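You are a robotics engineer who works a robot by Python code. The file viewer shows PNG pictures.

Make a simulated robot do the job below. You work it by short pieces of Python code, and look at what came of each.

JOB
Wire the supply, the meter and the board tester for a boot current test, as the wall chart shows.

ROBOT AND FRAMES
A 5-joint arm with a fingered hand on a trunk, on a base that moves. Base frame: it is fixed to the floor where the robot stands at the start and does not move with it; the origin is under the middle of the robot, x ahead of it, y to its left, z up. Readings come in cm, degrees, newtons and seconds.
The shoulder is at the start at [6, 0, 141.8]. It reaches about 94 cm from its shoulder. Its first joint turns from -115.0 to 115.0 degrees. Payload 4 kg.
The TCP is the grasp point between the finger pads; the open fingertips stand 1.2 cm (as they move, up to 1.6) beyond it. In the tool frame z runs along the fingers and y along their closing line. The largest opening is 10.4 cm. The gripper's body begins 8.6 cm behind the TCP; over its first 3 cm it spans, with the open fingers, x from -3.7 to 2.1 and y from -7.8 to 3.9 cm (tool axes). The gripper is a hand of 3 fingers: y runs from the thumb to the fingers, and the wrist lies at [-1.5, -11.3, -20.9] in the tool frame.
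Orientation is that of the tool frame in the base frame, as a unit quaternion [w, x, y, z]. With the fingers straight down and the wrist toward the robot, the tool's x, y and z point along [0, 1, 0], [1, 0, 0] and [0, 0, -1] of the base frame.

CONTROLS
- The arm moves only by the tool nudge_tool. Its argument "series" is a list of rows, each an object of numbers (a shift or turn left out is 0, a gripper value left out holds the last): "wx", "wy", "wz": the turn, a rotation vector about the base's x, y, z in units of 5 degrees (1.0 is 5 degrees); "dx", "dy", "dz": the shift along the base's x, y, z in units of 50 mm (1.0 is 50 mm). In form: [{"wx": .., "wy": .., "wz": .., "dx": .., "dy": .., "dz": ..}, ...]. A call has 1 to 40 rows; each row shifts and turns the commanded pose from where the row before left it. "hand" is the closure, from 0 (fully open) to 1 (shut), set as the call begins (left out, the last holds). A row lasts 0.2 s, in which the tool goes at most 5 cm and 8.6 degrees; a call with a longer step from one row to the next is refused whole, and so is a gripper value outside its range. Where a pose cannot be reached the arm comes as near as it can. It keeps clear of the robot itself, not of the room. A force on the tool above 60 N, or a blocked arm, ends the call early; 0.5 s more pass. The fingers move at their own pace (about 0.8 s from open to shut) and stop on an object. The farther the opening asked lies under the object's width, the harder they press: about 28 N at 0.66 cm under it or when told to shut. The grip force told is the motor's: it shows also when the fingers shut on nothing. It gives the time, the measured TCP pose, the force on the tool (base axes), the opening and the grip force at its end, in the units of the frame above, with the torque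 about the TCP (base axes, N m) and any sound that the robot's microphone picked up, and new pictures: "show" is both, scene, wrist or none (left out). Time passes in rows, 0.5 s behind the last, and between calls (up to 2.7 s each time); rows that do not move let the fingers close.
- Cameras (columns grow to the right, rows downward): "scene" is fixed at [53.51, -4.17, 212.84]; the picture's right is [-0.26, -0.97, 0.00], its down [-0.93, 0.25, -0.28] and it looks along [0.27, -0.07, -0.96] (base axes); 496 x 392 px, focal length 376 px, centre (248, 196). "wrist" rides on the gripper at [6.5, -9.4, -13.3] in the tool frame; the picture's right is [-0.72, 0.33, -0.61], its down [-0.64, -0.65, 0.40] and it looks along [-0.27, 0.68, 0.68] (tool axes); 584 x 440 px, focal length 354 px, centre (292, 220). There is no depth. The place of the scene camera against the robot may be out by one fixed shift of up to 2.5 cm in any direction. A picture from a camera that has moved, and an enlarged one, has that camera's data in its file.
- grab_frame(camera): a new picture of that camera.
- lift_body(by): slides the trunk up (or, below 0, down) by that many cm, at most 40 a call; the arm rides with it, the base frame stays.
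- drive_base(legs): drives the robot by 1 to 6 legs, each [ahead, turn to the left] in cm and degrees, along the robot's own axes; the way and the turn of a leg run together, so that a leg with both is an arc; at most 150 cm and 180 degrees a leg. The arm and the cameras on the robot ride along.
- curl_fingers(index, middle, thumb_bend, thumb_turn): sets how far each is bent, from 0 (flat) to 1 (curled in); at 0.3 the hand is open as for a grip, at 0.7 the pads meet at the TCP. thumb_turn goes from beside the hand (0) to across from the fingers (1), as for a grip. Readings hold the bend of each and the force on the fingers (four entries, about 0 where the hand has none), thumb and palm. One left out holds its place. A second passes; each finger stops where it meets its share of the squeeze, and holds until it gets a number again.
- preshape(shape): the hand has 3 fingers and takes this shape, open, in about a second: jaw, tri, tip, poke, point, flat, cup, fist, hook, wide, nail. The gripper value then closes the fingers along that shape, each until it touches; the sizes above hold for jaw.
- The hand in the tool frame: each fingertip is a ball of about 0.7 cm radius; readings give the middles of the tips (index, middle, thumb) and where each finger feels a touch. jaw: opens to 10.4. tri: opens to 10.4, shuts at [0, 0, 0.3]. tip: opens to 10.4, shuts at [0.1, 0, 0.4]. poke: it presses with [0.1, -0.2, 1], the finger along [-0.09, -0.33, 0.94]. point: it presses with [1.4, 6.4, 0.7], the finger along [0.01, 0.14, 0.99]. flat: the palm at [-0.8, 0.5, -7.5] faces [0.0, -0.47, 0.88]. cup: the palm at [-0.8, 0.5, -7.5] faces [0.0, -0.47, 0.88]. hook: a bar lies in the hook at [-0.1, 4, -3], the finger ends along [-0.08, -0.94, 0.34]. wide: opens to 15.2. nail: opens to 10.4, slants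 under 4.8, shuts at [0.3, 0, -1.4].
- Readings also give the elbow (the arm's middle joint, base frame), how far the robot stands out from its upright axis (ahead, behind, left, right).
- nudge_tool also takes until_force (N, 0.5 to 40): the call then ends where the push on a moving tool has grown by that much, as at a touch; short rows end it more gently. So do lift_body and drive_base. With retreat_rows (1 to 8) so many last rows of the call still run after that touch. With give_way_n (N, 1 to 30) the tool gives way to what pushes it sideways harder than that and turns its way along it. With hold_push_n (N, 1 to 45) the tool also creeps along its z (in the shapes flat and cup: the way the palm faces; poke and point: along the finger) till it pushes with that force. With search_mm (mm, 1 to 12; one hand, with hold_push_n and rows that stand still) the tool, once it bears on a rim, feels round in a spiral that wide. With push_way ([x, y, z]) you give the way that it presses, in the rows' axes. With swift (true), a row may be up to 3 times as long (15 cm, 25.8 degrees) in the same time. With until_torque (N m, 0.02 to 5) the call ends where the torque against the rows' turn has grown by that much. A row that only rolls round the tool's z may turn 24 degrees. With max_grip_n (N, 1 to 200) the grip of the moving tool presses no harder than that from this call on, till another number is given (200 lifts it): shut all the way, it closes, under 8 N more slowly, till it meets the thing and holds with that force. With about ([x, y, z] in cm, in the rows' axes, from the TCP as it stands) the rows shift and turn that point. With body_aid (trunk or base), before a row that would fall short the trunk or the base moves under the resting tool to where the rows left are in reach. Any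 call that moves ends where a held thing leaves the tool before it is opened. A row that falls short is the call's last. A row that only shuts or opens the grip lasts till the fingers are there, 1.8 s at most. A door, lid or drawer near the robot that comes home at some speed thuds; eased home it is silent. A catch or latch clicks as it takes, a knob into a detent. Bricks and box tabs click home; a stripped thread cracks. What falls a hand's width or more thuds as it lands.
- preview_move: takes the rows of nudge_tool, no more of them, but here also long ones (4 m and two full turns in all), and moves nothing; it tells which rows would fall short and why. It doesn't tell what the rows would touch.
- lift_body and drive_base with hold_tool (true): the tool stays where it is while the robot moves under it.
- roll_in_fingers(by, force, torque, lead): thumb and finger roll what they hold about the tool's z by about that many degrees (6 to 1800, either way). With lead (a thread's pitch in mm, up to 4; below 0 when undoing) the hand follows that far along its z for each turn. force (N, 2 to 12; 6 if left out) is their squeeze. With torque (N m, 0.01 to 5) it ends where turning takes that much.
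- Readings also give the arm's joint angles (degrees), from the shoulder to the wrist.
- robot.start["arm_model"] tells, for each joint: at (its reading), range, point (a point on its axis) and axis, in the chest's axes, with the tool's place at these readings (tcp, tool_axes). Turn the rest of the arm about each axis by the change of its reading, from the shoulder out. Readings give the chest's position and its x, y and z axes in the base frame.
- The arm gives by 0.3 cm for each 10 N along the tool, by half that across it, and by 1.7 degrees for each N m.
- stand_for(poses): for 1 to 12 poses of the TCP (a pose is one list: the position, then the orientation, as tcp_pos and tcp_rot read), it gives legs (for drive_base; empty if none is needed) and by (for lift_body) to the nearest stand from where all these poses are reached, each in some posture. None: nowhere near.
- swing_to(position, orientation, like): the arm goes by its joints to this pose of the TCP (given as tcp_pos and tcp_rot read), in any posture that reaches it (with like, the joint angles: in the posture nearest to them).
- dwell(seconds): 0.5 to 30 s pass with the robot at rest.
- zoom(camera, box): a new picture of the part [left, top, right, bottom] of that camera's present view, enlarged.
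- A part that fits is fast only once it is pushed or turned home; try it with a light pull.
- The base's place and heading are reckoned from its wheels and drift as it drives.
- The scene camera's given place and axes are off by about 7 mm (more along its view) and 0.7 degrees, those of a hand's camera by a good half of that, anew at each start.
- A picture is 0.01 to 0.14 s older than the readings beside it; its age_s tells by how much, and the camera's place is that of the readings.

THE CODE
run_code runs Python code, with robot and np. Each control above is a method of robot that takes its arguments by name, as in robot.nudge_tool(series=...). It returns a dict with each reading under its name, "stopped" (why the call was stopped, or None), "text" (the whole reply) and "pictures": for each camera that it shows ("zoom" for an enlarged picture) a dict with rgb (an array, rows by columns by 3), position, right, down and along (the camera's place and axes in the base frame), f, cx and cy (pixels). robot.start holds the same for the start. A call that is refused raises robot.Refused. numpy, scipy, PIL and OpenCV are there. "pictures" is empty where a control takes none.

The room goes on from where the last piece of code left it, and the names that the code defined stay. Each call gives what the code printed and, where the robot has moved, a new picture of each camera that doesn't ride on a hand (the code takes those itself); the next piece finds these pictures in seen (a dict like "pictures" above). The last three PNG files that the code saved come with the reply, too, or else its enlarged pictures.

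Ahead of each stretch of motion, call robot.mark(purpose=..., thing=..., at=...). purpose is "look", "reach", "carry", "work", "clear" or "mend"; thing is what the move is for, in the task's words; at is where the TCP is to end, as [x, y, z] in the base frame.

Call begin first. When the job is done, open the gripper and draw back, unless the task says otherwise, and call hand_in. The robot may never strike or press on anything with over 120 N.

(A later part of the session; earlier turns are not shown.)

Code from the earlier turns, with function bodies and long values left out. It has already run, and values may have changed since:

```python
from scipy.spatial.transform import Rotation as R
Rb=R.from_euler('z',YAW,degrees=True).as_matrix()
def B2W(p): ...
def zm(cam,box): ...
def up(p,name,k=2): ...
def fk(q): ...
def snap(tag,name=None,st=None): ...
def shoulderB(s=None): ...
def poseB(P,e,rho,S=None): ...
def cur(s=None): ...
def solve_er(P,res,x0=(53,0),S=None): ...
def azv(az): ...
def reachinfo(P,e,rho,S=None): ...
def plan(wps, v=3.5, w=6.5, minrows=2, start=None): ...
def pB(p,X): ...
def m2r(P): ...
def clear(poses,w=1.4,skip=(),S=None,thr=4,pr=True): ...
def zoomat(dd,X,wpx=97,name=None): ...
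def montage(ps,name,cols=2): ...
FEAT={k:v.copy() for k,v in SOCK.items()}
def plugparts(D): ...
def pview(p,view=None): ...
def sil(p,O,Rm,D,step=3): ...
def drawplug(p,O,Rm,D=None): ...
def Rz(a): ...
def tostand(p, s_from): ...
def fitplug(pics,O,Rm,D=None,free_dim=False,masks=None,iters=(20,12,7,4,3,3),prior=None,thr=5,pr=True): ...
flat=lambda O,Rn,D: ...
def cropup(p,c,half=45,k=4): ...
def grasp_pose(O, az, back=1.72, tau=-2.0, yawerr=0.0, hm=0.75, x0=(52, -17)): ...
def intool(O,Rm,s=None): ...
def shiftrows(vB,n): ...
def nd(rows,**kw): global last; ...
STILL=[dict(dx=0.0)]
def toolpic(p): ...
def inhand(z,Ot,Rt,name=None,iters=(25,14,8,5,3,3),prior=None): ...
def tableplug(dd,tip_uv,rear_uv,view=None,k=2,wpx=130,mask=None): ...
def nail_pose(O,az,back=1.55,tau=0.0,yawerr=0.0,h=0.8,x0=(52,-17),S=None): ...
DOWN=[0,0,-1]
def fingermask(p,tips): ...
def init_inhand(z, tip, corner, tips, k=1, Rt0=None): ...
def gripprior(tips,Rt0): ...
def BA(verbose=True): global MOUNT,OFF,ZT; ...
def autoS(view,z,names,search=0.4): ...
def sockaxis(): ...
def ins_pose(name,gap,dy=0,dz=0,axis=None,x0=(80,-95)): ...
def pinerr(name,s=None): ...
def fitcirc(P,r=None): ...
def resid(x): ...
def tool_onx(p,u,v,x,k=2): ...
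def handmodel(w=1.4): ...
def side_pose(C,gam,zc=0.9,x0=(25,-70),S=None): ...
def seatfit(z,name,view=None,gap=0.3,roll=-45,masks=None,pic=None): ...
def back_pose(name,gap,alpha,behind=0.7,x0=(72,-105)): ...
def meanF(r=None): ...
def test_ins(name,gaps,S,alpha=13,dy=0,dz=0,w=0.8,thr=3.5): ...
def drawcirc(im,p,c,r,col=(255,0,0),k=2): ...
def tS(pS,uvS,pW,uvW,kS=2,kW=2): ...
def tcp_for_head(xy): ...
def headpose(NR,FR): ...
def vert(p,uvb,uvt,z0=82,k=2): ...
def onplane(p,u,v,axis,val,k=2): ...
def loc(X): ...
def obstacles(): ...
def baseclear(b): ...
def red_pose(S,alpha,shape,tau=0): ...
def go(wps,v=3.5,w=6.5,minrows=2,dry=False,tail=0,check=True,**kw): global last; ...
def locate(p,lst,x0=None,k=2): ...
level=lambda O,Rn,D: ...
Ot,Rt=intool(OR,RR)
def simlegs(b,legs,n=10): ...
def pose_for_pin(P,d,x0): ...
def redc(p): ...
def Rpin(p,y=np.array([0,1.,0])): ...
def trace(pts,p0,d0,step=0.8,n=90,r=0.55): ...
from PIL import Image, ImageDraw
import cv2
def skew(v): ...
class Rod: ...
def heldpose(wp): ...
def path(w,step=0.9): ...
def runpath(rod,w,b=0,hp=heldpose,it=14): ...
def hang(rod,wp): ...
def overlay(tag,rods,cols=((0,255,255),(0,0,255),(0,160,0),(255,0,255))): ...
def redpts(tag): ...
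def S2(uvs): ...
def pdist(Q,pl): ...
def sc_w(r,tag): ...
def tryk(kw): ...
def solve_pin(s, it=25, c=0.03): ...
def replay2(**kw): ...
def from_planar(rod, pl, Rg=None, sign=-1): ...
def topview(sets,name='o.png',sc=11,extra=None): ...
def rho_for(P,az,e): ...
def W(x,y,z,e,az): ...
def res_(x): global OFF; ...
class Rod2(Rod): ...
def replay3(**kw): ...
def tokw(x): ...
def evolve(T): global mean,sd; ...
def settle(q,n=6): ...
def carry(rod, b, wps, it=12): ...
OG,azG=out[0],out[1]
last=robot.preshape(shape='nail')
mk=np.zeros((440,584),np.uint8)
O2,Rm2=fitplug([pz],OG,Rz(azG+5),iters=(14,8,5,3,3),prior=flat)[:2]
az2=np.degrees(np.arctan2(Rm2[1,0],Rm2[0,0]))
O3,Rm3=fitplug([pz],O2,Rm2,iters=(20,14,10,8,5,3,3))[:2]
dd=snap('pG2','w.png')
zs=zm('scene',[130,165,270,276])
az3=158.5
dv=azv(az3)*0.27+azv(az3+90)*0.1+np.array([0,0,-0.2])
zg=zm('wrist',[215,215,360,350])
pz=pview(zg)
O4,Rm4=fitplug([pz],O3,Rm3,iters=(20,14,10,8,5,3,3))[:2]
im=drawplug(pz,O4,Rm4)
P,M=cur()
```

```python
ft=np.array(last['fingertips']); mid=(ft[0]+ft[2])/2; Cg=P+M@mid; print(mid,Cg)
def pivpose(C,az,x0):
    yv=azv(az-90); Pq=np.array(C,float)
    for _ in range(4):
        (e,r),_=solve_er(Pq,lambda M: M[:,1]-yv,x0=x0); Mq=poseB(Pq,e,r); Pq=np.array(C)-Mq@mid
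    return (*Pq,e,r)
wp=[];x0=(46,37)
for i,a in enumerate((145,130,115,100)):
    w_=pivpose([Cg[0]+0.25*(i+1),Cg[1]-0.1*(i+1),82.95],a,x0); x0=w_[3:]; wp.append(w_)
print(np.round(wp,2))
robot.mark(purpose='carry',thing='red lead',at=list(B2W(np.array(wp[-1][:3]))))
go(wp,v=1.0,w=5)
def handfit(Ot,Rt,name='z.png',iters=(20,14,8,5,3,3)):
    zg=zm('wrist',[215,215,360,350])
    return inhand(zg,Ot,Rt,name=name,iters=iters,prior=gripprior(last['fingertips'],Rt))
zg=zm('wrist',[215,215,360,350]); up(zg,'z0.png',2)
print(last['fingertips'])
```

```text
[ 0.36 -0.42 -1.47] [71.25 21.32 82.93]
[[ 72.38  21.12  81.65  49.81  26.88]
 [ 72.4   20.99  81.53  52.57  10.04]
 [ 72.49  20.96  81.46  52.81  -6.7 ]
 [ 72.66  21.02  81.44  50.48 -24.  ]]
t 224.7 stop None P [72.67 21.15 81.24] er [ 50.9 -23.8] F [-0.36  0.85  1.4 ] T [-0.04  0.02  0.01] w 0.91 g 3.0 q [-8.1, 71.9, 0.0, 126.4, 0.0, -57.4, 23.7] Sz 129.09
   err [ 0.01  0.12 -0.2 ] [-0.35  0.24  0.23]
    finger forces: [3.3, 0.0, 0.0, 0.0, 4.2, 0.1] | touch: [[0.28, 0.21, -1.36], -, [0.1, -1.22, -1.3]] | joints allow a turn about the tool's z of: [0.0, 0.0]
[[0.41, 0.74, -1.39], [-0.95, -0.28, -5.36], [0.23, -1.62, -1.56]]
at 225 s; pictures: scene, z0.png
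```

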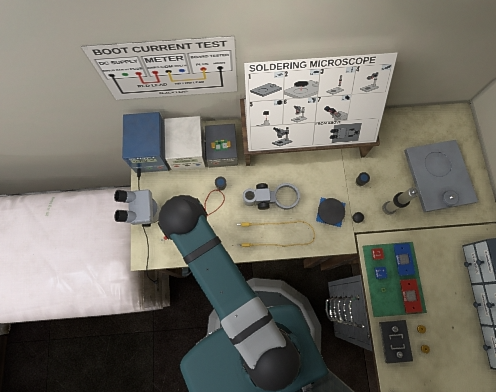

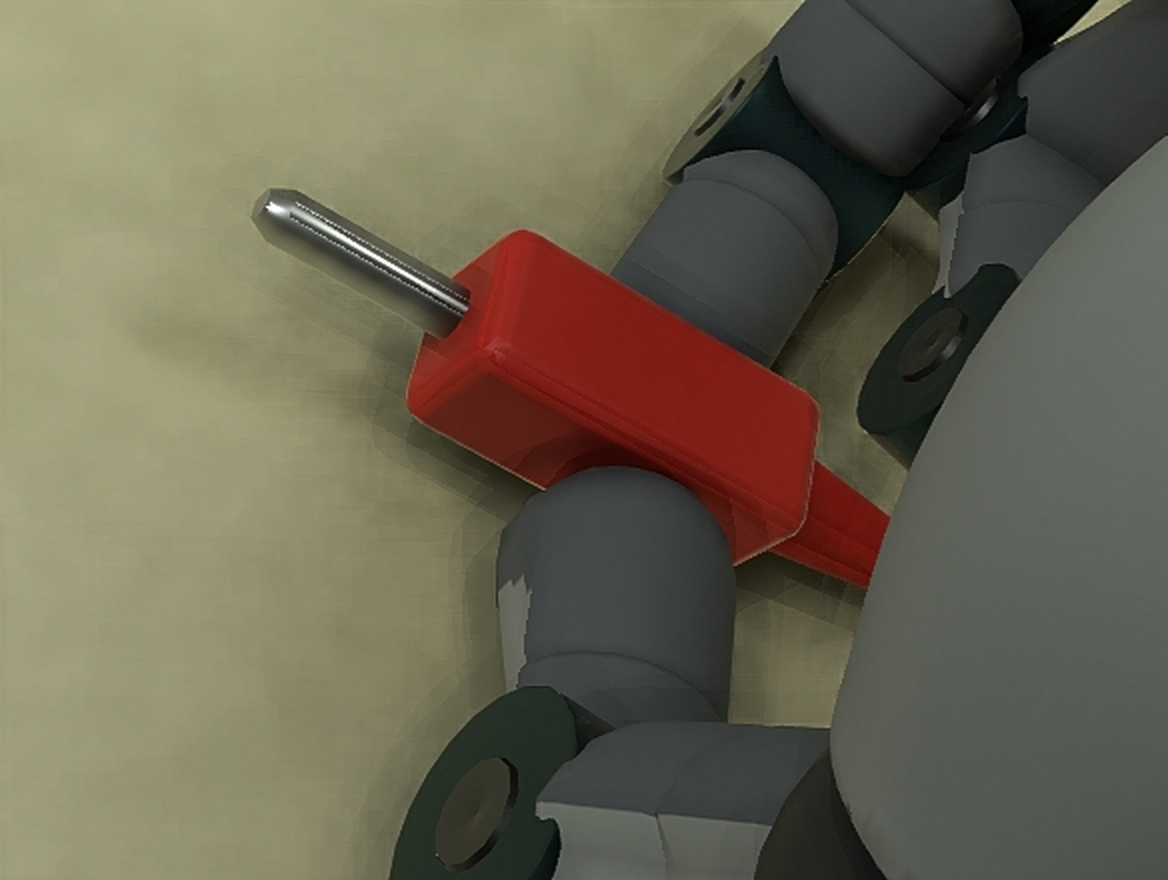

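```python
def measure_inhand(tip,corner,name='z.png'):
    global Ot,Rt
    zg=zm('wrist',[215,215,360,350])
    Ot,Rt=init_inhand(zg,tip,corner,last['fingertips'],Rt0=Rpin(np.array([1,0,0.15])))[:2]
    Ot,Rt,im=inhand(zg,Ot,Rt,name=name,iters=(12,8,5,3,3),prior=gripprior(last['fingertips'],Rt))
    ft=np.array(last['fingertips']); print('tips in plug',np.round(Rt.T@(ft[0]-Ot),2),np.round(Rt.T@(ft[2]-Ot),2))
def refit(name='z.png'):
    global Ot,Rt
    zg=zm('wrist',[215,215,360,350])
    Ot,Rt,im=inhand(zg,Ot,Rt,name=name,iters=(14,8,5,3,3),prior=gripprior(last['fingertips'],Rt))
    ft=np.array(last['fingertips']); print('tips in plug',np.round(Rt.T@(ft[0]-Ot),2),np.round(Rt.T@(ft[2]-Ot),2))
measure_inhand((129,101),(247,176))
P,M=cur(); print('pitch',np.degrees(np.arcsin((M@Rt[:,0])[2])),P+M@Ot)
S4=shoulderB()
for name in ('PLUS','AMPS','COM','TP'):
  for al in (0,5,10,15,20,25):
    Rs_,Os_=Rt.copy(),Ot.copy()
    Rt=Rpin(np.array([np.cos(np.radians(al)),0,np.sin(np.radians(al))])); Ot=mid+1.95*Rt[:,0]+np.array([0,0,-0.15])
    w_=ins_pose(name,0.0); Pq=np.array(w_[:3]) if len(w_)==5 else w_[0]
    er_=w_[3:] if len(w_)==5 else w_[1]
    print(name,al,np.round(er_,1),reachinfo(Pq,*er_)['dist'],end=' '); clear([(Pq,poseB(Pq,*er_))],w=1.0,thr=2.5)
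    Rt,Ot=Rs_,Os_
```

```text
fit n 193 med 0.34 inl 0.93 sd [0.01 0.03 0.04 1.23 0.64 0.56]
in hand O [ 2.12 -0.64 -1.29] axis [ 0.98 -0.13  0.14] alpha 7.9 yaw -7.2 roll 8.7 tip [ 3.67 -0.83 -1.07]
tips in plug [-1.87  1.16 -0.02] [-1.77 -1.21  0.16]
pitch 6.71890539070464 [71.75 22.73 83.03]
PLUS 0 [  90. -118.] 65.0 clear {'table': (1.9, 'index', 0), 'supply': (1.7, 'body', 0), 'meter': (1.4, 'index', 0)} n 1
PLUS 5 [  85.5 -121.2] 63.4 clear {'table': (1.8, 'index', 0), 'supply': (2.2, 'thenar', 0), 'meter': (2.0, 'index', 0)} n 1
PLUS 10 [  80.9 -124.6] 61.9 clear {'table': (1.7, 'index', 0)} n 1
PLUS 15 [  76.4 -128.3] 60.5 clear {'table': (1.5, 'index', 0), 'head': (2.3, 'wrist', 0)} n 1
PLUS 20 [  71.9 -132.3] 59.2 clear {'table': (1.4, 'index', 0), 'head': (2.0, 'wrist', 0)} n 1
PLUS 25 [  67.3 -136.6] 58.1 clear {'table': (1.3, 'index', 0), 'head': (2.0, 'wrist', 0)} n 1
AMPS 0 [  90. -113.] 62.6 clear {'table': (1.9, 'index', 0), 'meter': (1.4, 'index', 0)} n 1
AMPS 5 [  85.7 -116.2] 61.1 clear {'table': (1.8, 'index', 0), 'meter': (2.0, 'index', 0)} n 1
AMPS 10 [  81.3 -119.6] 59.6 clear {'table': (1.7, 'index', 0)} n 1
AMPS 15 [  77.  -123.2] 58.3 clear {'table': (1.6, 'index', 0)} n 1
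AMPS 20 [  72.6 -127. ] 57.1 clear {'table': (1.5, 'index', 0)} n 1
AMPS 25 [  68.3 -131.2] 56.0 clear {'table': (1.4, 'index', 0)} n 1
COM 0 [  90.  -109.5] 61.4 clear {'table': (1.9, 'index', 0), 'meter': (1.4, 'index', 0), 'tester': (1.7, 'index', 0)} n 1
COM 5 [  85.8 -112.7] 59.8 clear {'table': (1.8, 'index', 0), 'meter': (2.0, 'index', 0), 'tester': (2.2, 'index', 0), 'eye': (2.3, 'body', 0)} n 1
COM 10 [  81.5 -116.1] 58.4 clear {'table': (1.7, 'index', 0), 'eye': (2.0, 'body', 0)} n 1
COM 15 [  77.3 -119.6] 57.1 clear {'table': (1.6, 'index', 0), 'eye': (1.7, 'body', 0)} n 1
COM 20 [  73.1 -123.4] 55.9 clear {'table': (1.5, 'index', 0), 'eye': (1.5, 'body', 0)} n 1
COM 25 [  68.9 -127.4] 54.8 clear {'table': (1.4, 'index', 0), 'eye': (1.1, 'body', 0)} n 1
TP 0 [ 90.  -99.5] 59.0 clear {'table': (1.9, 'index', 0), 'tester': (1.4, 'index', 0), 'eye': (-0.2, 'middle', 0)} n 1
TP 5 [  86.  -102.6] 57.5 clear {'table': (1.8, 'index', 0), 'tester': (2.0, 'index', 0), 'eye': (-0.4, 'middle', 0)} n 1
TP 10 [  81.9 -105.9] 56.1 clear {'table': (1.8, 'index', 0), 'eye': (-0.6, 'middle', 0)} n 1
TP 15 [  77.9 -109.3] 54.8 clear {'table': (1.7, 'index', 0), 'eye': (-0.8, 'middle', 0)} n 1
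TP 20 [  73.9 -112.8] 53.6 clear {'table': (1.7, 'index', 0), 'eye': (-1.0, 'middle', 0)} n 1
TP 25 [  69.9 -116.6] 52.6 clear {'table': (1.6, 'index', 0), 'holder': (2.4, 'body', 0), 'eye': (-1.1, 'middle', 0)} n 1
at 225 s; pictures: z.png
```

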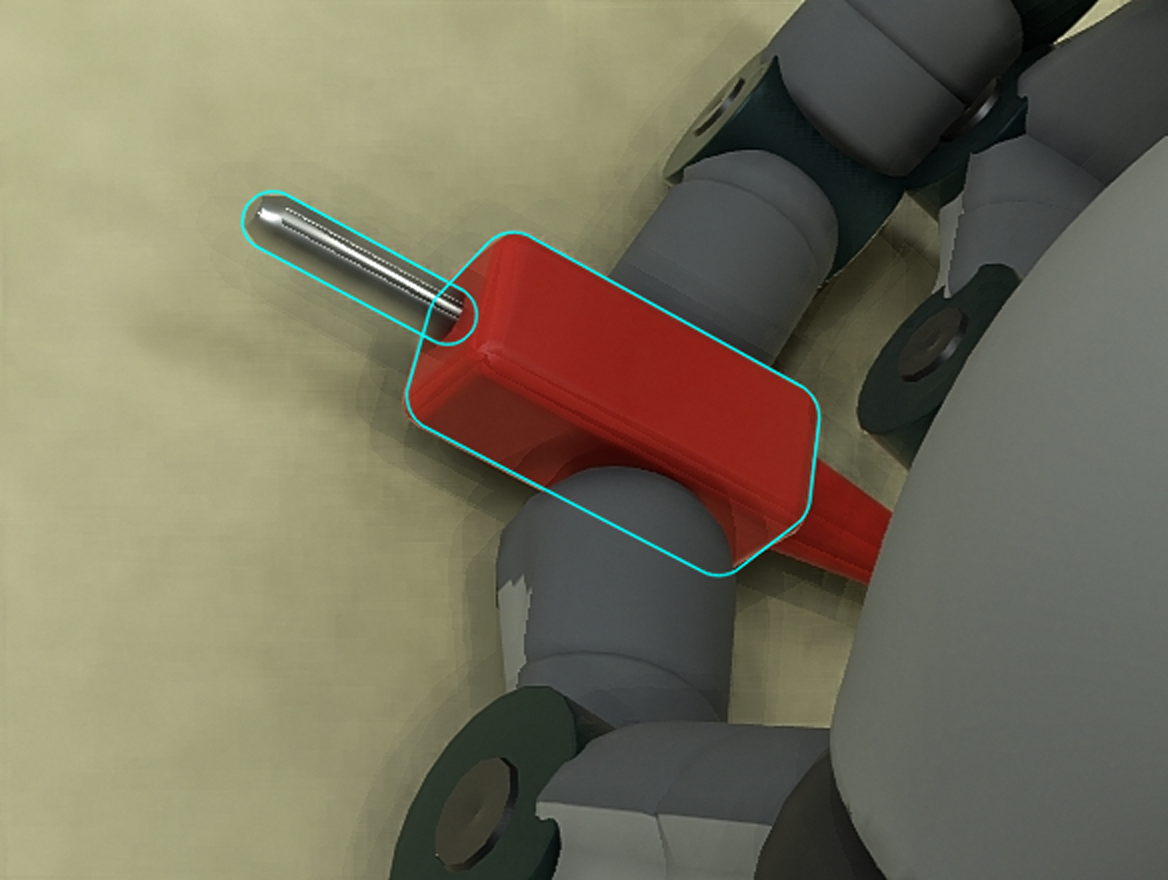

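```python
def inspose(name,gap,dy=0,dz=0):
    w_=ins_pose(name,gap,dy,dz)
    return tuple(w_) if len(w_)==5 else (*w_[0],*w_[1])
w_=inspose('PLUS',0); Pq=np.array(w_[:3]); Mq=poseB(Pq,*w_[3:]); print('tip',Pq+Mq@(Ot+1.58*Rt[:,0]),m2r(FEAT['PLUS']))
for g in (4,2,0,-1.58,-1.9):
    w_=inspose('PLUS',g); Pq=np.array(w_[:3]); print(g,np.round(w_,1),end=' '); clear([(Pq,poseB(Pq,*w_[3:]))],w=1.0,thr=3)
```

```text
tip [99.92 31.89 86.15] [99.92 31.89 86.15]
4 [  92.3   32.5   84.7   87.7 -130.9] clear {'table': (1.9, 'index', 0), 'head': (0.5, 'body', 0), 'knob': (2.6, 'thenar', 0)} n 1
2 [  94.3   32.6   84.7   87.8 -129.9] clear {'table': (1.9, 'index', 0), 'head': (1.8, 'body', 0)} n 1
0 [  96.3   32.6   84.7   87.8 -129. ] clear {'table': (1.9, 'index', 0), 'supply': (2.1, 'thenar', 0), 'meter': (2.4, 'thenar', 0)} n 1
-1.58 [  97.9   32.6   84.7   87.8 -128.3] clear {'table': (1.9, 'index', 0), 'supply': (0.5, 'thenar', 0), 'meter': (0.9, 'thenar', 0)} n 1
-1.9 [  98.2   32.6   84.7   87.8 -128.2] clear {'table': (1.9, 'index', 0), 'supply': (0.2, 'thenar', 0), 'meter': (0.6, 'thenar', 0)} n 1
at 225 s; pictures: none, as the robot has not moved
```

```python
w1=pivpose([72.5,20.9,82.9],92,(50,-30)); w2=pivpose([72.8,20.9,82.9],85,(46,-40)); print(np.round([w1,w2],1))
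go([w1,w2],v=1.0,w=4,tail=1)
refit('z0.png')
nd(shiftrows(np.array([0.3,0.3,3.2]),4),hand=1,max_grip_n=12)
refit()
```

```text
[[ 72.9  21.1  81.4  47.8 -33.7]
 [ 73.3  21.3  81.4  44.3 -42.7]]
t 228.2 stop None P [73.33 21.07 81.44] er [ 44.3 -42.3] F [-0.42  0.63 -0.1 ] T [-0.04 -0.03  0.  ] w 0.91 g 2.6 q [-6.6, 76.9, 0.0, 126.3, 0.0, -68.9, 42.4] Sz 129.09
   err [ 0.07 -0.19 -0.  ] [-0.28 -0.16 -0.05]
    finger forces: [3.2, 0.0, 0.0, 0.0, 3.9, 0.0] | touch: [[0.32, 0.2, -1.52], -, [0.29, -1.11, -1.44]] | joints allow a turn about the tool's z of: [0.0, 0.0]
fit n 96 med 0.38 inl 0.92 sd [0.01 0.03 0.04 1.16 0.67 0.6 ]
in hand O [ 2.17 -0.65 -1.24] axis [ 0.97 -0.11  0.2 ] alpha 11.6 yaw -6.1 roll 9.5 tip [ 3.71 -0.82 -0.93]
tips in plug [-1.89  1.22  0.03] [-1.86 -1.15  0.25]
t 230.4 stop None P [73.79 21.54 84.57] er [ 44.2 -42.4] F [ 0.1   0.53 -1.1 ] T [-0.01  0.03  0.  ] w 0.6 g 5.3 q [-6.9, 71.0, 0.0, 130.4, 0.0, -67.0, 42.6] Sz 129.09
    finger forces: [6.7, 0.0, 0.0, 0.0, 6.6, 0.1] | touch: [[0.44, 0.28, -1.43], -, [0.38, -0.93, -1.38]] | joints allow a turn about the tool's z of: [0.0, 0.0]
fit n 193 med 0.26 inl 0.99 sd [0.01 0.02 0.03 1.29 0.65 0.54]
in hand O [ 2.24 -0.65 -1.07] axis [ 0.96 -0.13  0.24] alpha 14.1 yaw -7.6 roll 7.8 tip [ 3.76 -0.85 -0.69]
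tips in plug [-1.85  1.08  0.07] [-1.88 -1.09  0.18]
at 230 s; pictures: scene, z0.png, z.png
```

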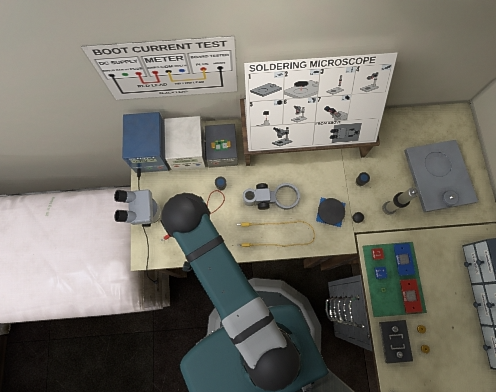

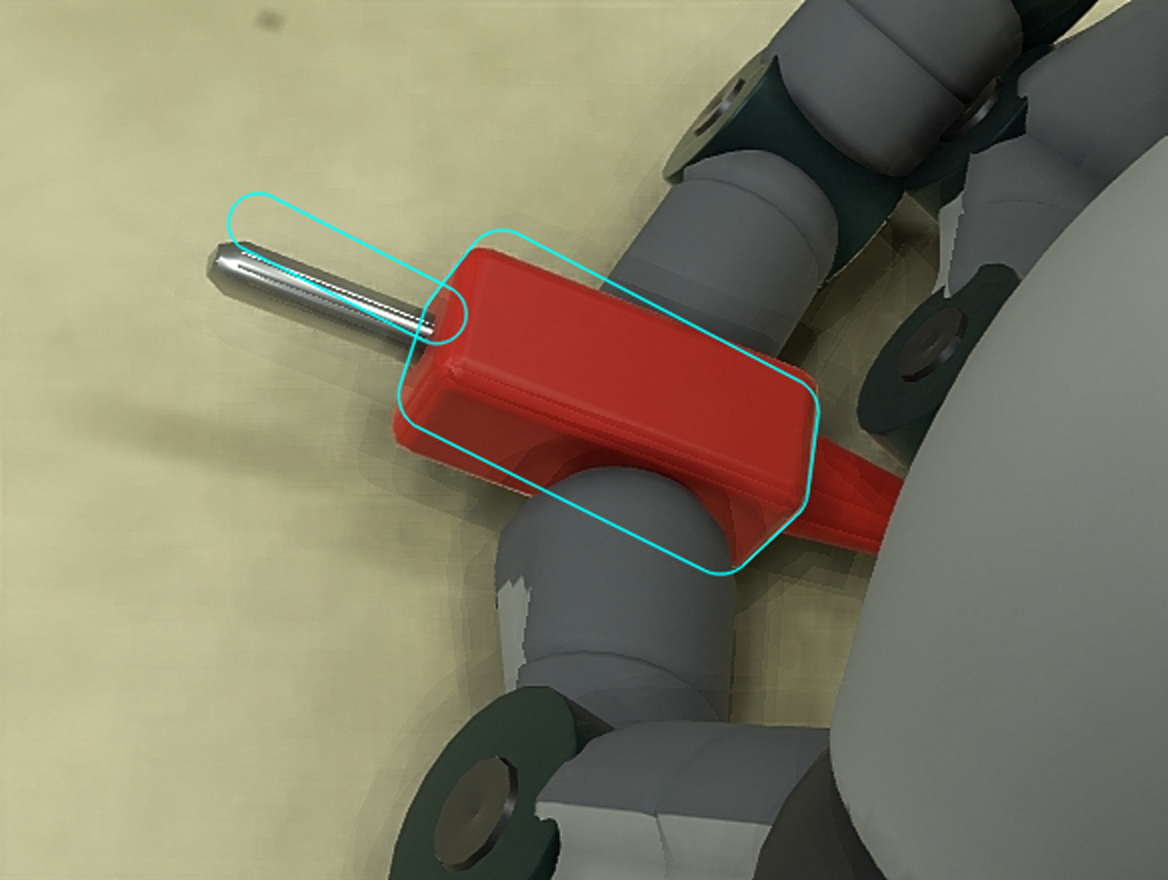

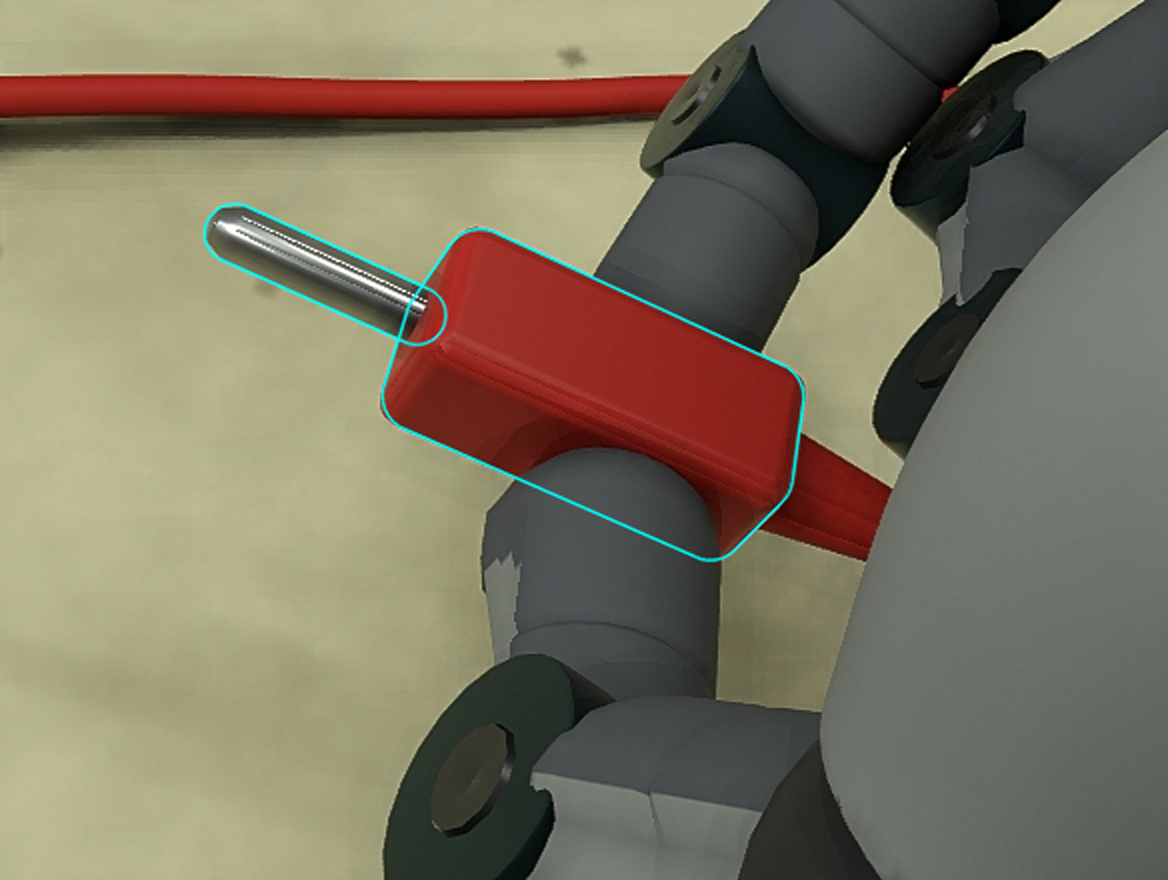

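```python
ws=inspose('PLUS',4.6,dy=-5.0,dz=1.0); print(np.round(ws,1))
wp=[(78,20.8,88.5,58,-62),(85,22,89.5,75,-100),ws]
c=clear(plan(wp,v=2.2,w=6.5)[0],w=1.0)
go(wp,v=2.2,w=6.5,dry=True)
for g,dy in ((3.2,-2.5),(2.3,-1),(2,0),(-1.58,0)):
    w_=inspose('PLUS',g,dy=dy); Pq=np.array(w_[:3]); print(g,np.round(w_,1),end=' '); clear([(Pq,poseB(Pq,*w_[3:]))],w=1.0,thr=3)
```

```text
[  91.8   27.6   85.7   82.7 -131.3]
clear {'table': (2.7, 'index', 17)} n 18
18 every row is in reach
3.2 [  93.2   30.2   84.7   82.6 -133. ] clear {'table': (1.7, 'index', 0)} n 1
2.3 [  94.1   31.7   84.7   82.5 -133.9] clear {'table': (1.7, 'index', 0), 'head': (1.9, 'body', 0)} n 1
2 [  94.4   32.7   84.7   82.4 -134.6] clear {'table': (1.7, 'index', 0), 'head': (1.2, 'body', 0)} n 1
-1.58 [  97.9   32.7   84.7   82.6 -132.9] clear {'table': (1.7, 'index', 0), 'supply': (0.8, 'thumb', 0), 'meter': (1.6, 'index', 0)} n 1
at 230 s; pictures: scene
```

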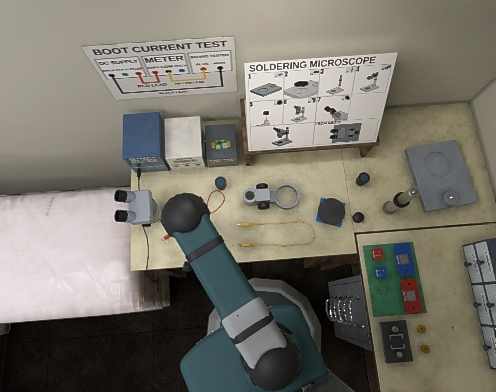

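```python
robot.mark(purpose='carry',thing='red lead',at=list(B2W(np.array(inspose('PLUS',0.4)[:3]))))
go(wp,v=2.2,w=6.5,hand=1,max_grip_n=22,tail=1)
dd=snap('r2','w.png')
refit()
```

```text
t 234.6 stop None P [91.67 27.61 85.97] er [  82.7 -131.5] F [-0.16 -0.23  0.  ] T [ 0.02 -0.02  0.02] w 0.44 g 9.6 q [-5.7, 67.1, 0.0, 86.4, 0.0, 19.1, 131.5] Sz 129.09
   err [-0.1  -0.02  0.26] [-0.02 -0.02 -0.1 ]
    finger forces: [12.4, 0.1, 0.1, 0.1, 12.1, 0.0] | touch: [[0.29, 0.3, -1.42], -, [0.33, -0.9, -1.39]] | joints allow a turn about the tool's z of: [0.0, 0.0]
fit n 187 med 0.24 inl 0.99 sd [0.01 0.02 0.03 1.36 0.74 0.61]
in hand O [ 2.17 -0.55 -0.98] axis [ 0.96 -0.1   0.27] alpha 15.6 yaw -5.8 roll 6.5 tip [ 3.69 -0.71 -0.56]
tips in plug [-1.98  1.01 -0.03] [-1.87 -1.05  0.21]
at 235 s; pictures: scene, w.png, z.png
```

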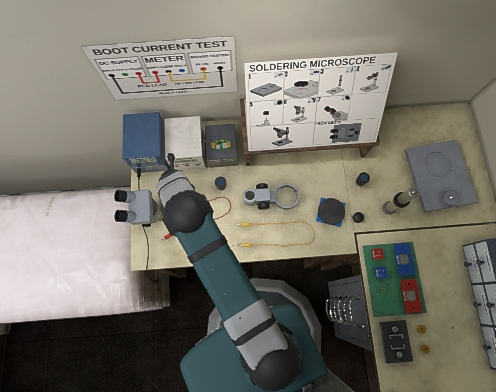

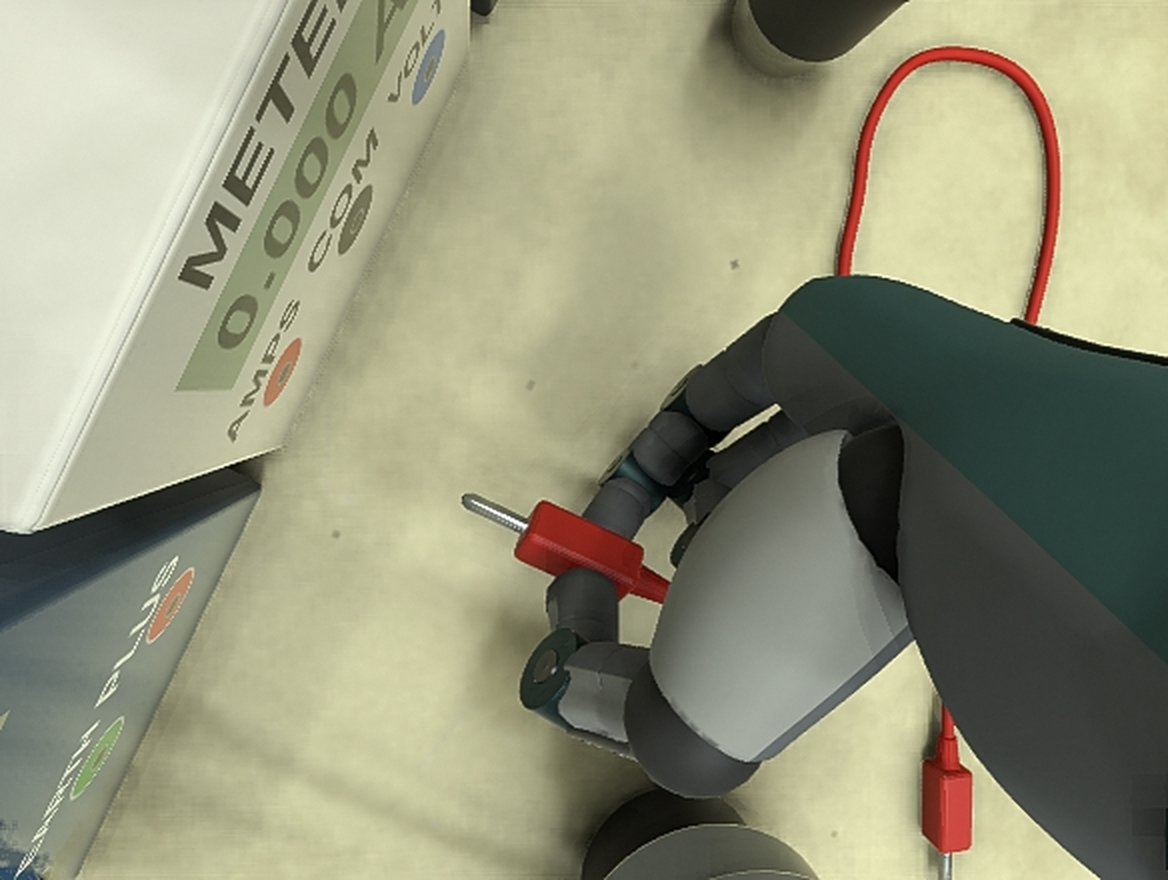

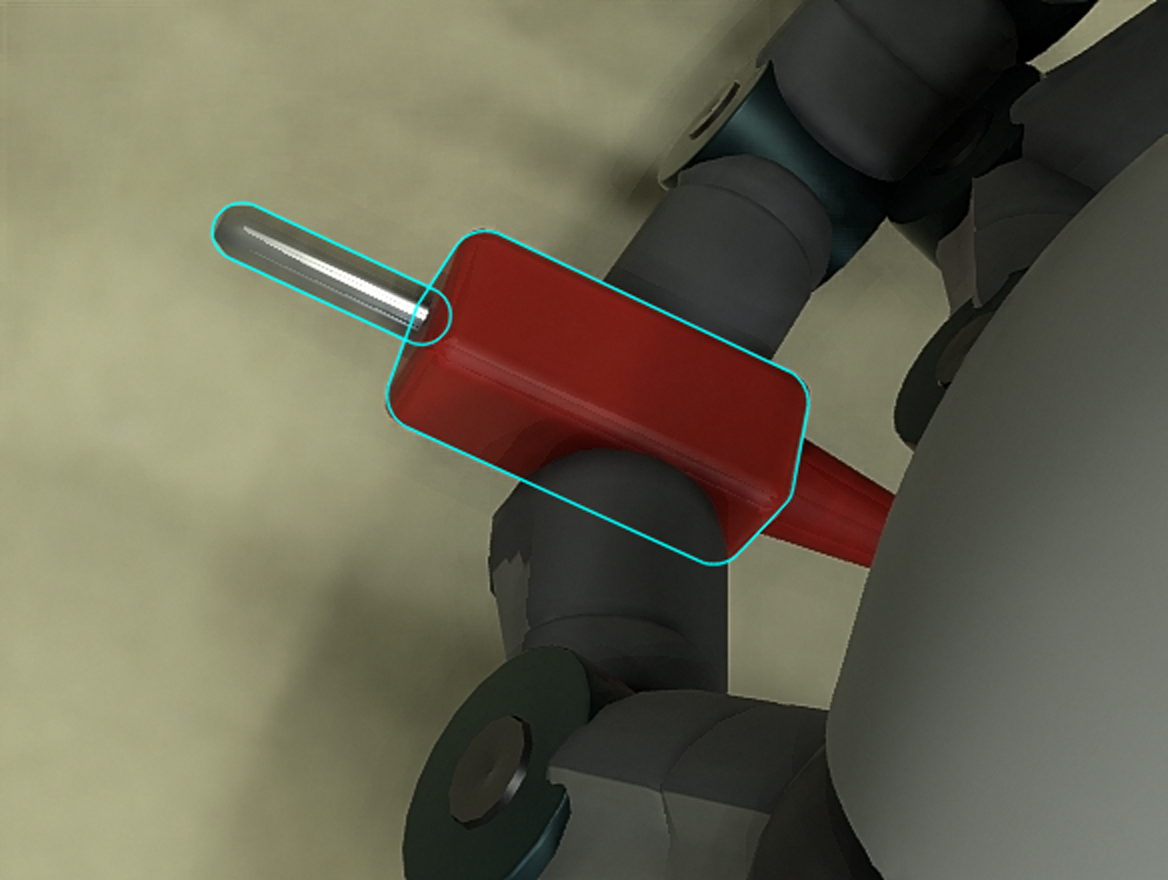

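```python
za=zoomat(dd,m2r((FEAT['PLUS']+FEAT['EARTH'])/2),wpx=170); zb=zoomat(dd,m2r((FEAT['AMPS']+FEAT['COM'])/2),wpx=170)
def marks(z,names,view=None):
    im=np.ascontiguousarray(z['rgb']).copy()
    for n in names:
        u,v=pB(pview(z,view),m2r(FEAT[n])); cv2.drawMarker(im,(int(round(u)),int(round(v))),(0,255,255),cv2.MARKER_CROSS,8,1)
    return im
montage([marks(za,['PLUS','EARTH']),marks(zb,['AMPS','COM'])],'z.png')
autoS('r2',za,['PLUS','EARTH']); autoS('r2',zb,['AMPS','COM'])
BA()
montage([marks(za,['PLUS','EARTH'],'r2'),marks(zb,['AMPS','COM'],'r2')],'z2.png')
```

```text
r2 PLUS [294.22  77.17] 234 [ 0.14 -0.45]
r2 EARTH [168.97 338.44] 206 [ 0.25 -0.51]
r2 AMPS [265.07 362.98] 217 [ 0.   -0.43]
r2 COM [390.22 102.02] 247 [-0.08 -0.42]
rms 0.31 bad []
mount [ 0.26 -0.31 -0.35  0.37  0.15  0.19] sd [0.05 0.05 0.05 0.06 0.06 0.09]
stand [-0.68 -0.38  0.14]
{'AMPS': [99.85, 26.08, 86.15], 'COM': [99.87, 22.28, 86.15], 'EARTH': [99.83, 35.67, 86.14], 'MINUS': [99.81, 39.47, 86.14], 'PLUS': [99.85, 31.87, 86.14], 'TM': [99.96, 7.28, 86.15], 'TP': [99.95, 12.09, 86.14], 'VOLTS': [99.91, 18.48, 86.15]} table z 81.98
max view noise [0.05 0.07 0.04 0.07 0.16 0.12]
at 235 s; pictures: z.png, z2.png
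```

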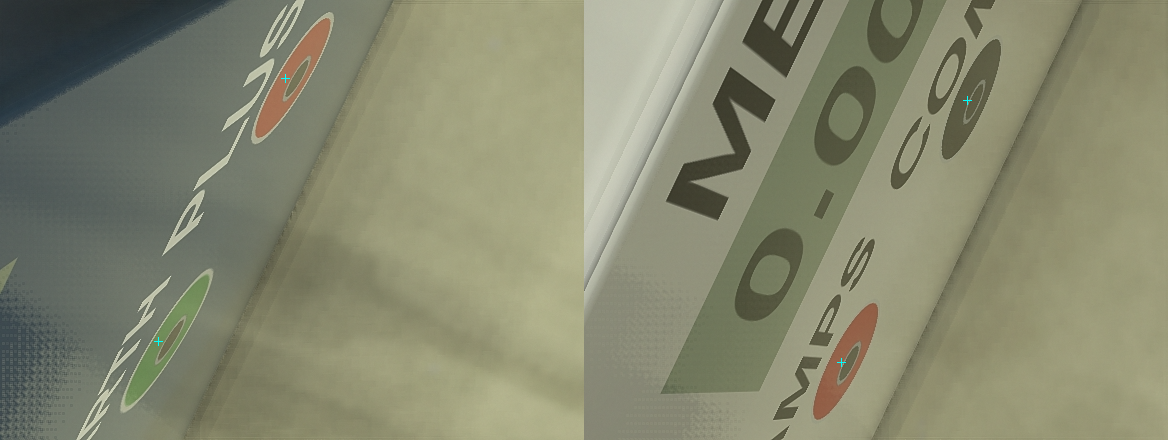

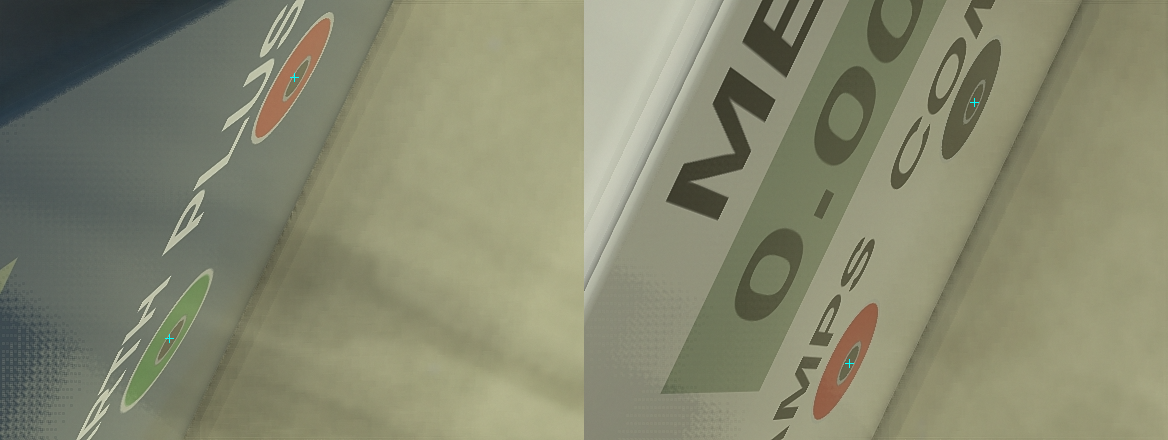

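```python
wp=[inspose('PLUS',2.9,dy=-2.2,dz=0.4),inspose('PLUS',1.5,dy=-0.4),inspose('PLUS',0.6)]
clear(plan(wp,v=1.0,w=4)[0],w=1.0)
go(wp,v=1.0,w=4,hand=1,max_grip_n=32,tail=2)
refit(); pinerr('PLUS')
dd=snap('r3','w.png')
```

```text
clear {'table': (1.7, 'index', 6), 'supply': (3.1, 'thumb', 8), 'meter': (3.6, 'index', 8), 'head': (1.8, 'body', 6)} n 9
t 236.8 stop None P [95.67 32.83 84.59] er [  80.  -133.7] F [-0.04  0.2   0.5 ] T [ 0.01 -0.01  0.01] w 0.5 g 12.4 q [-8.2, 74.8, 0.0, 70.8, 0.0, 24.4, 133.4] Sz 129.09
   err [-0.12  0.18 -0.19] [-0.11  0.11 -0.04]
    mean force: [0.4, 0.45, 0.28] | finger forces: [13.6, 0.0, 0.1, 0.0, 12.9, 0.0] | touch: [[0.5, 0.26, -1.24], -, [0.34, -0.87, -1.41]] | joints allow a turn about the tool's z of: [0.0, 0.0]
fit n 196 med 0.34 inl 0.98 sd [0.01 0.02 0.03 1.17 0.68 0.53]
in hand O [ 2.23 -0.63 -1.03] axis [ 0.96 -0.15  0.25] alpha 14.5 yaw -8.5 roll 6.3 tip [ 3.74 -0.86 -0.64]
tips in plug [-1.98  1.01 -0.02] [-1.9  -0.98  0.09]
pin: depth -0.67 lat 0.23 up -0.03 | axis lat 1.2 up 2.5
at 237 s; pictures: scene, z.png, w.png
```

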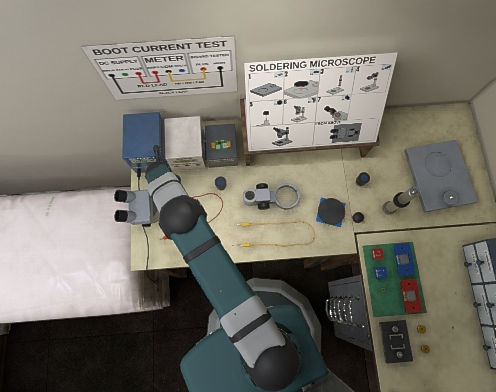

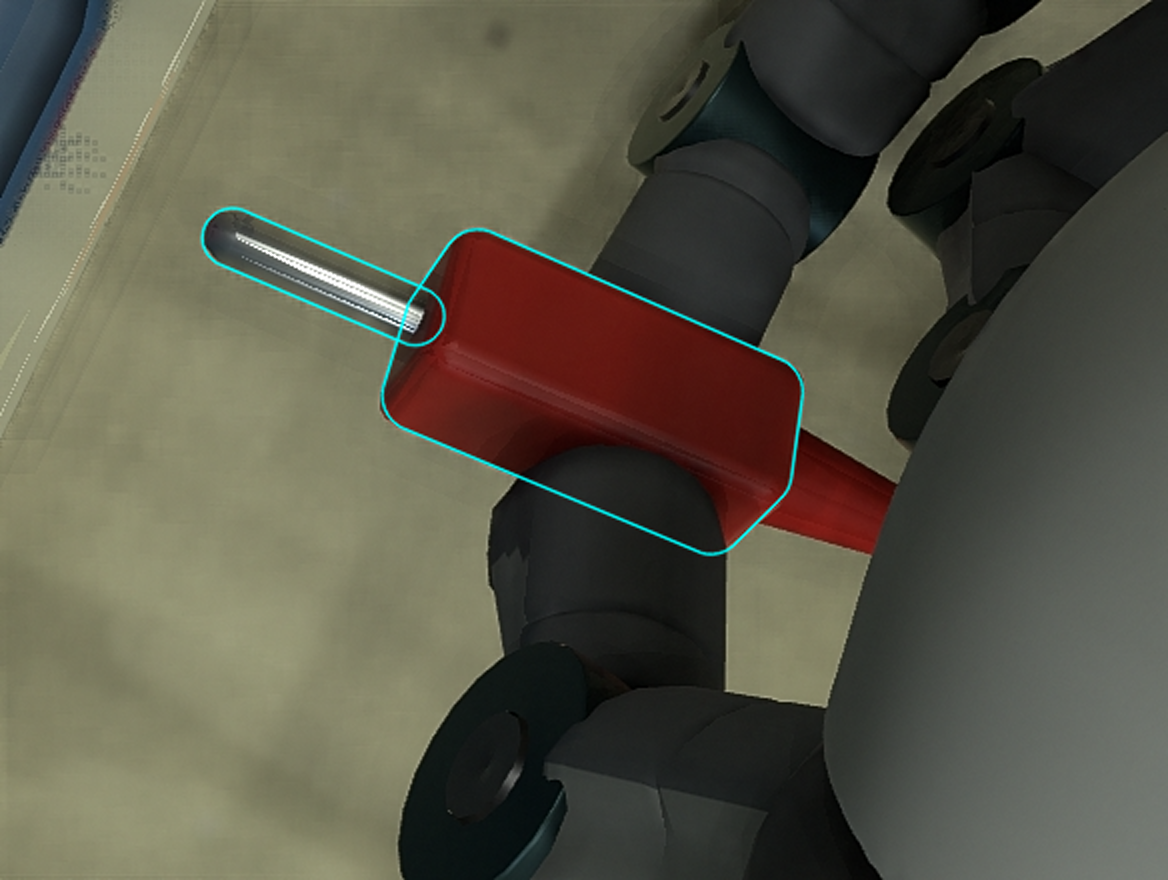

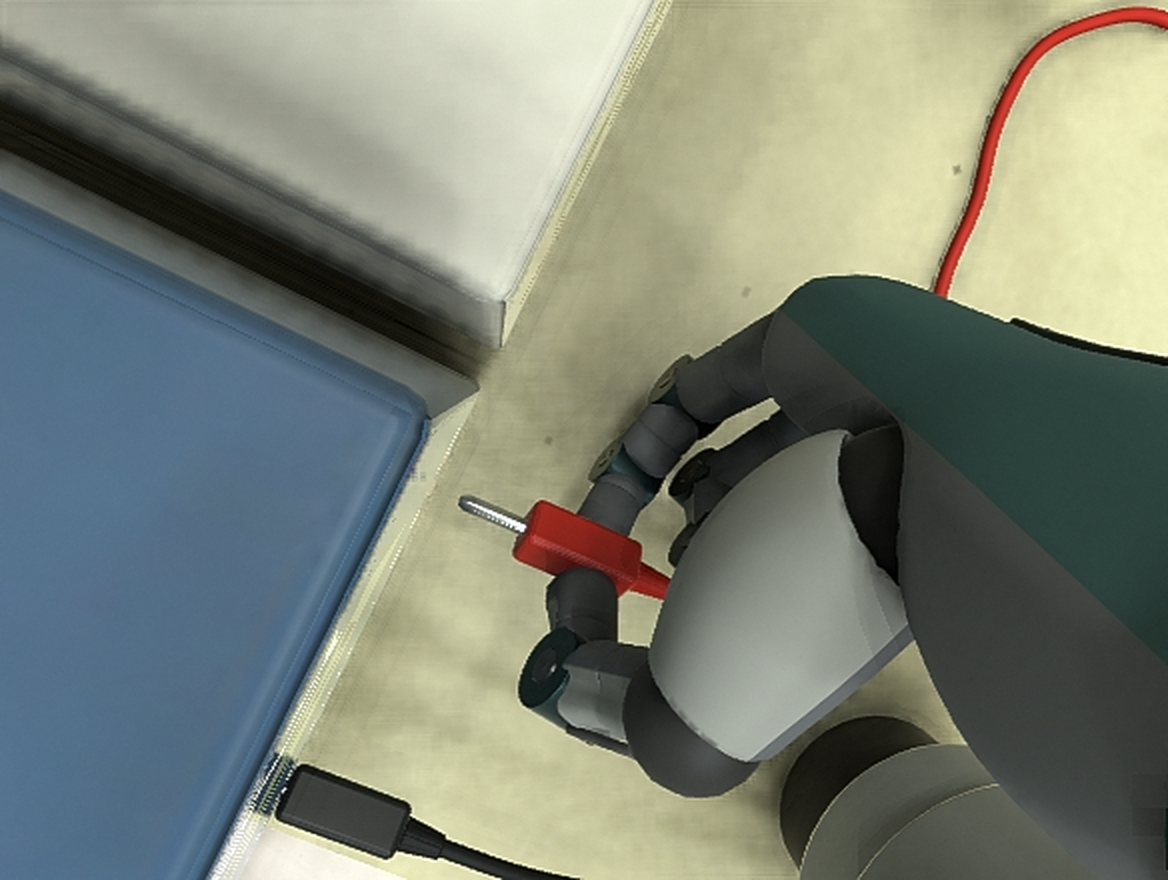

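```python
def pincheck(name,name_png='z.png',wpx=110):
    P,M=cur(); tip=P+M@(Ot+1.58*Rt[:,0]); S=m2r(FEAT[name]); dd=snap('pc')
    z=zoomat(dd,(tip+S)/2,wpx=wpx); pz=pview(z); im=np.ascontiguousarray(z['rgb']).copy()
    ax=sockaxis(); lt=np.cross([0,0,1],ax)
    for q in (S+lt*0.9,S-lt*0.9,S,S+lt*0.25,S-lt*0.25):
        u,v=pB(pz,q); cv2.circle(im,(int(round(u)),int(round(v))),2,(0,255,255),-1)
    u,v=pB(pz,tip); cv2.circle(im,(int(round(u)),int(round(v))),2,(255,0,255),-1)
    Image.fromarray(cv2.resize(im,None,fx=2,fy=2,interpolation=cv2.INTER_CUBIC)).save(name_png); return z
zc=pincheck('PLUS')
ax=sockaxis(); lat=np.cross([0,0,1],ax); AXW=list(Rb@ax); print(ax,AXW,DOWN)
```

```text
[1. 0. 0.] [np.float64(0.9838256800457166), np.float64(-0.17912853285443808), np.float64(0.0)] [0, 0, -1]
at 237 s; pictures: z.png
```

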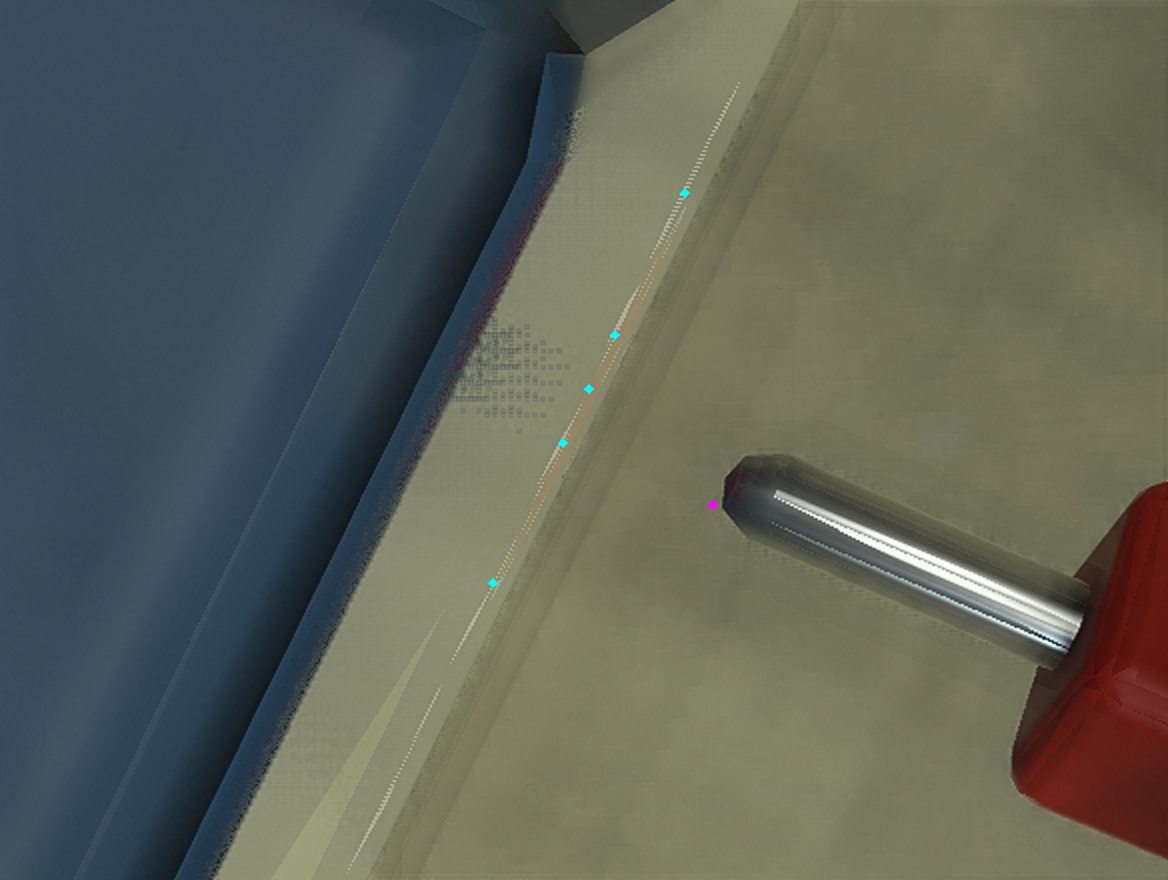

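```python
robot.mark(purpose='work',thing='red lead into supply PLUS',at=list(B2W(np.array(inspose('PLUS',-1.58)[:3]))))
nd(shiftrows(ax*0.35-lat*0.13+np.array([0,0,0.05]),2)+shiftrows(ax*1.2,6),until_force=7)
refit(); pinerr('PLUS')
```

```text
t 239.3 stop stopped in row 8: the force on the tool changed by as much as was asked; the commanded pose now lies on the row's line, as far along as the tool got P [97.12 32.51 84.56] er [  80.  -132.8] F [-5.07  2.61  0.7 ] T [ 0.   -0.12  0.  ] w 0.5 g 27.3 q [-7.4, 76.3, 0.0, 67.2, 0.0, 26.4, 132.6] Sz 129.09
    finger forces: [26.6, 0.1, 0.1, 0.1, 27.4, 0.0] | touch: [[0.33, 0.39, -1.5], -, [0.19, -0.91, -1.5]] | joints allow a turn about the tool's z of: [0.0, 0.0] | stopped in row 8: the force on the tool changed by as much as was asked; the commanded pose now lies on the row's line, as far along as the tool got
fit n 69 med 0.23 inl 0.96 sd [0.04 0.06 0.07 1.34 0.95 0.74]
in hand O [ 2.01 -0.65 -1.04] axis [ 0.94 -0.19  0.28] alpha 16.2 yaw -10.9 roll 5.1 tip [ 3.49 -0.95 -0.6 ]
tips in plug [-1.81  1.02  0.12] [-1.77 -1.02  0.16]
pin: depth 0.55 lat 0.05 up -0.05 | axis lat 4.2 up 3.0
at 239 s; pictures: scene, z.png
```

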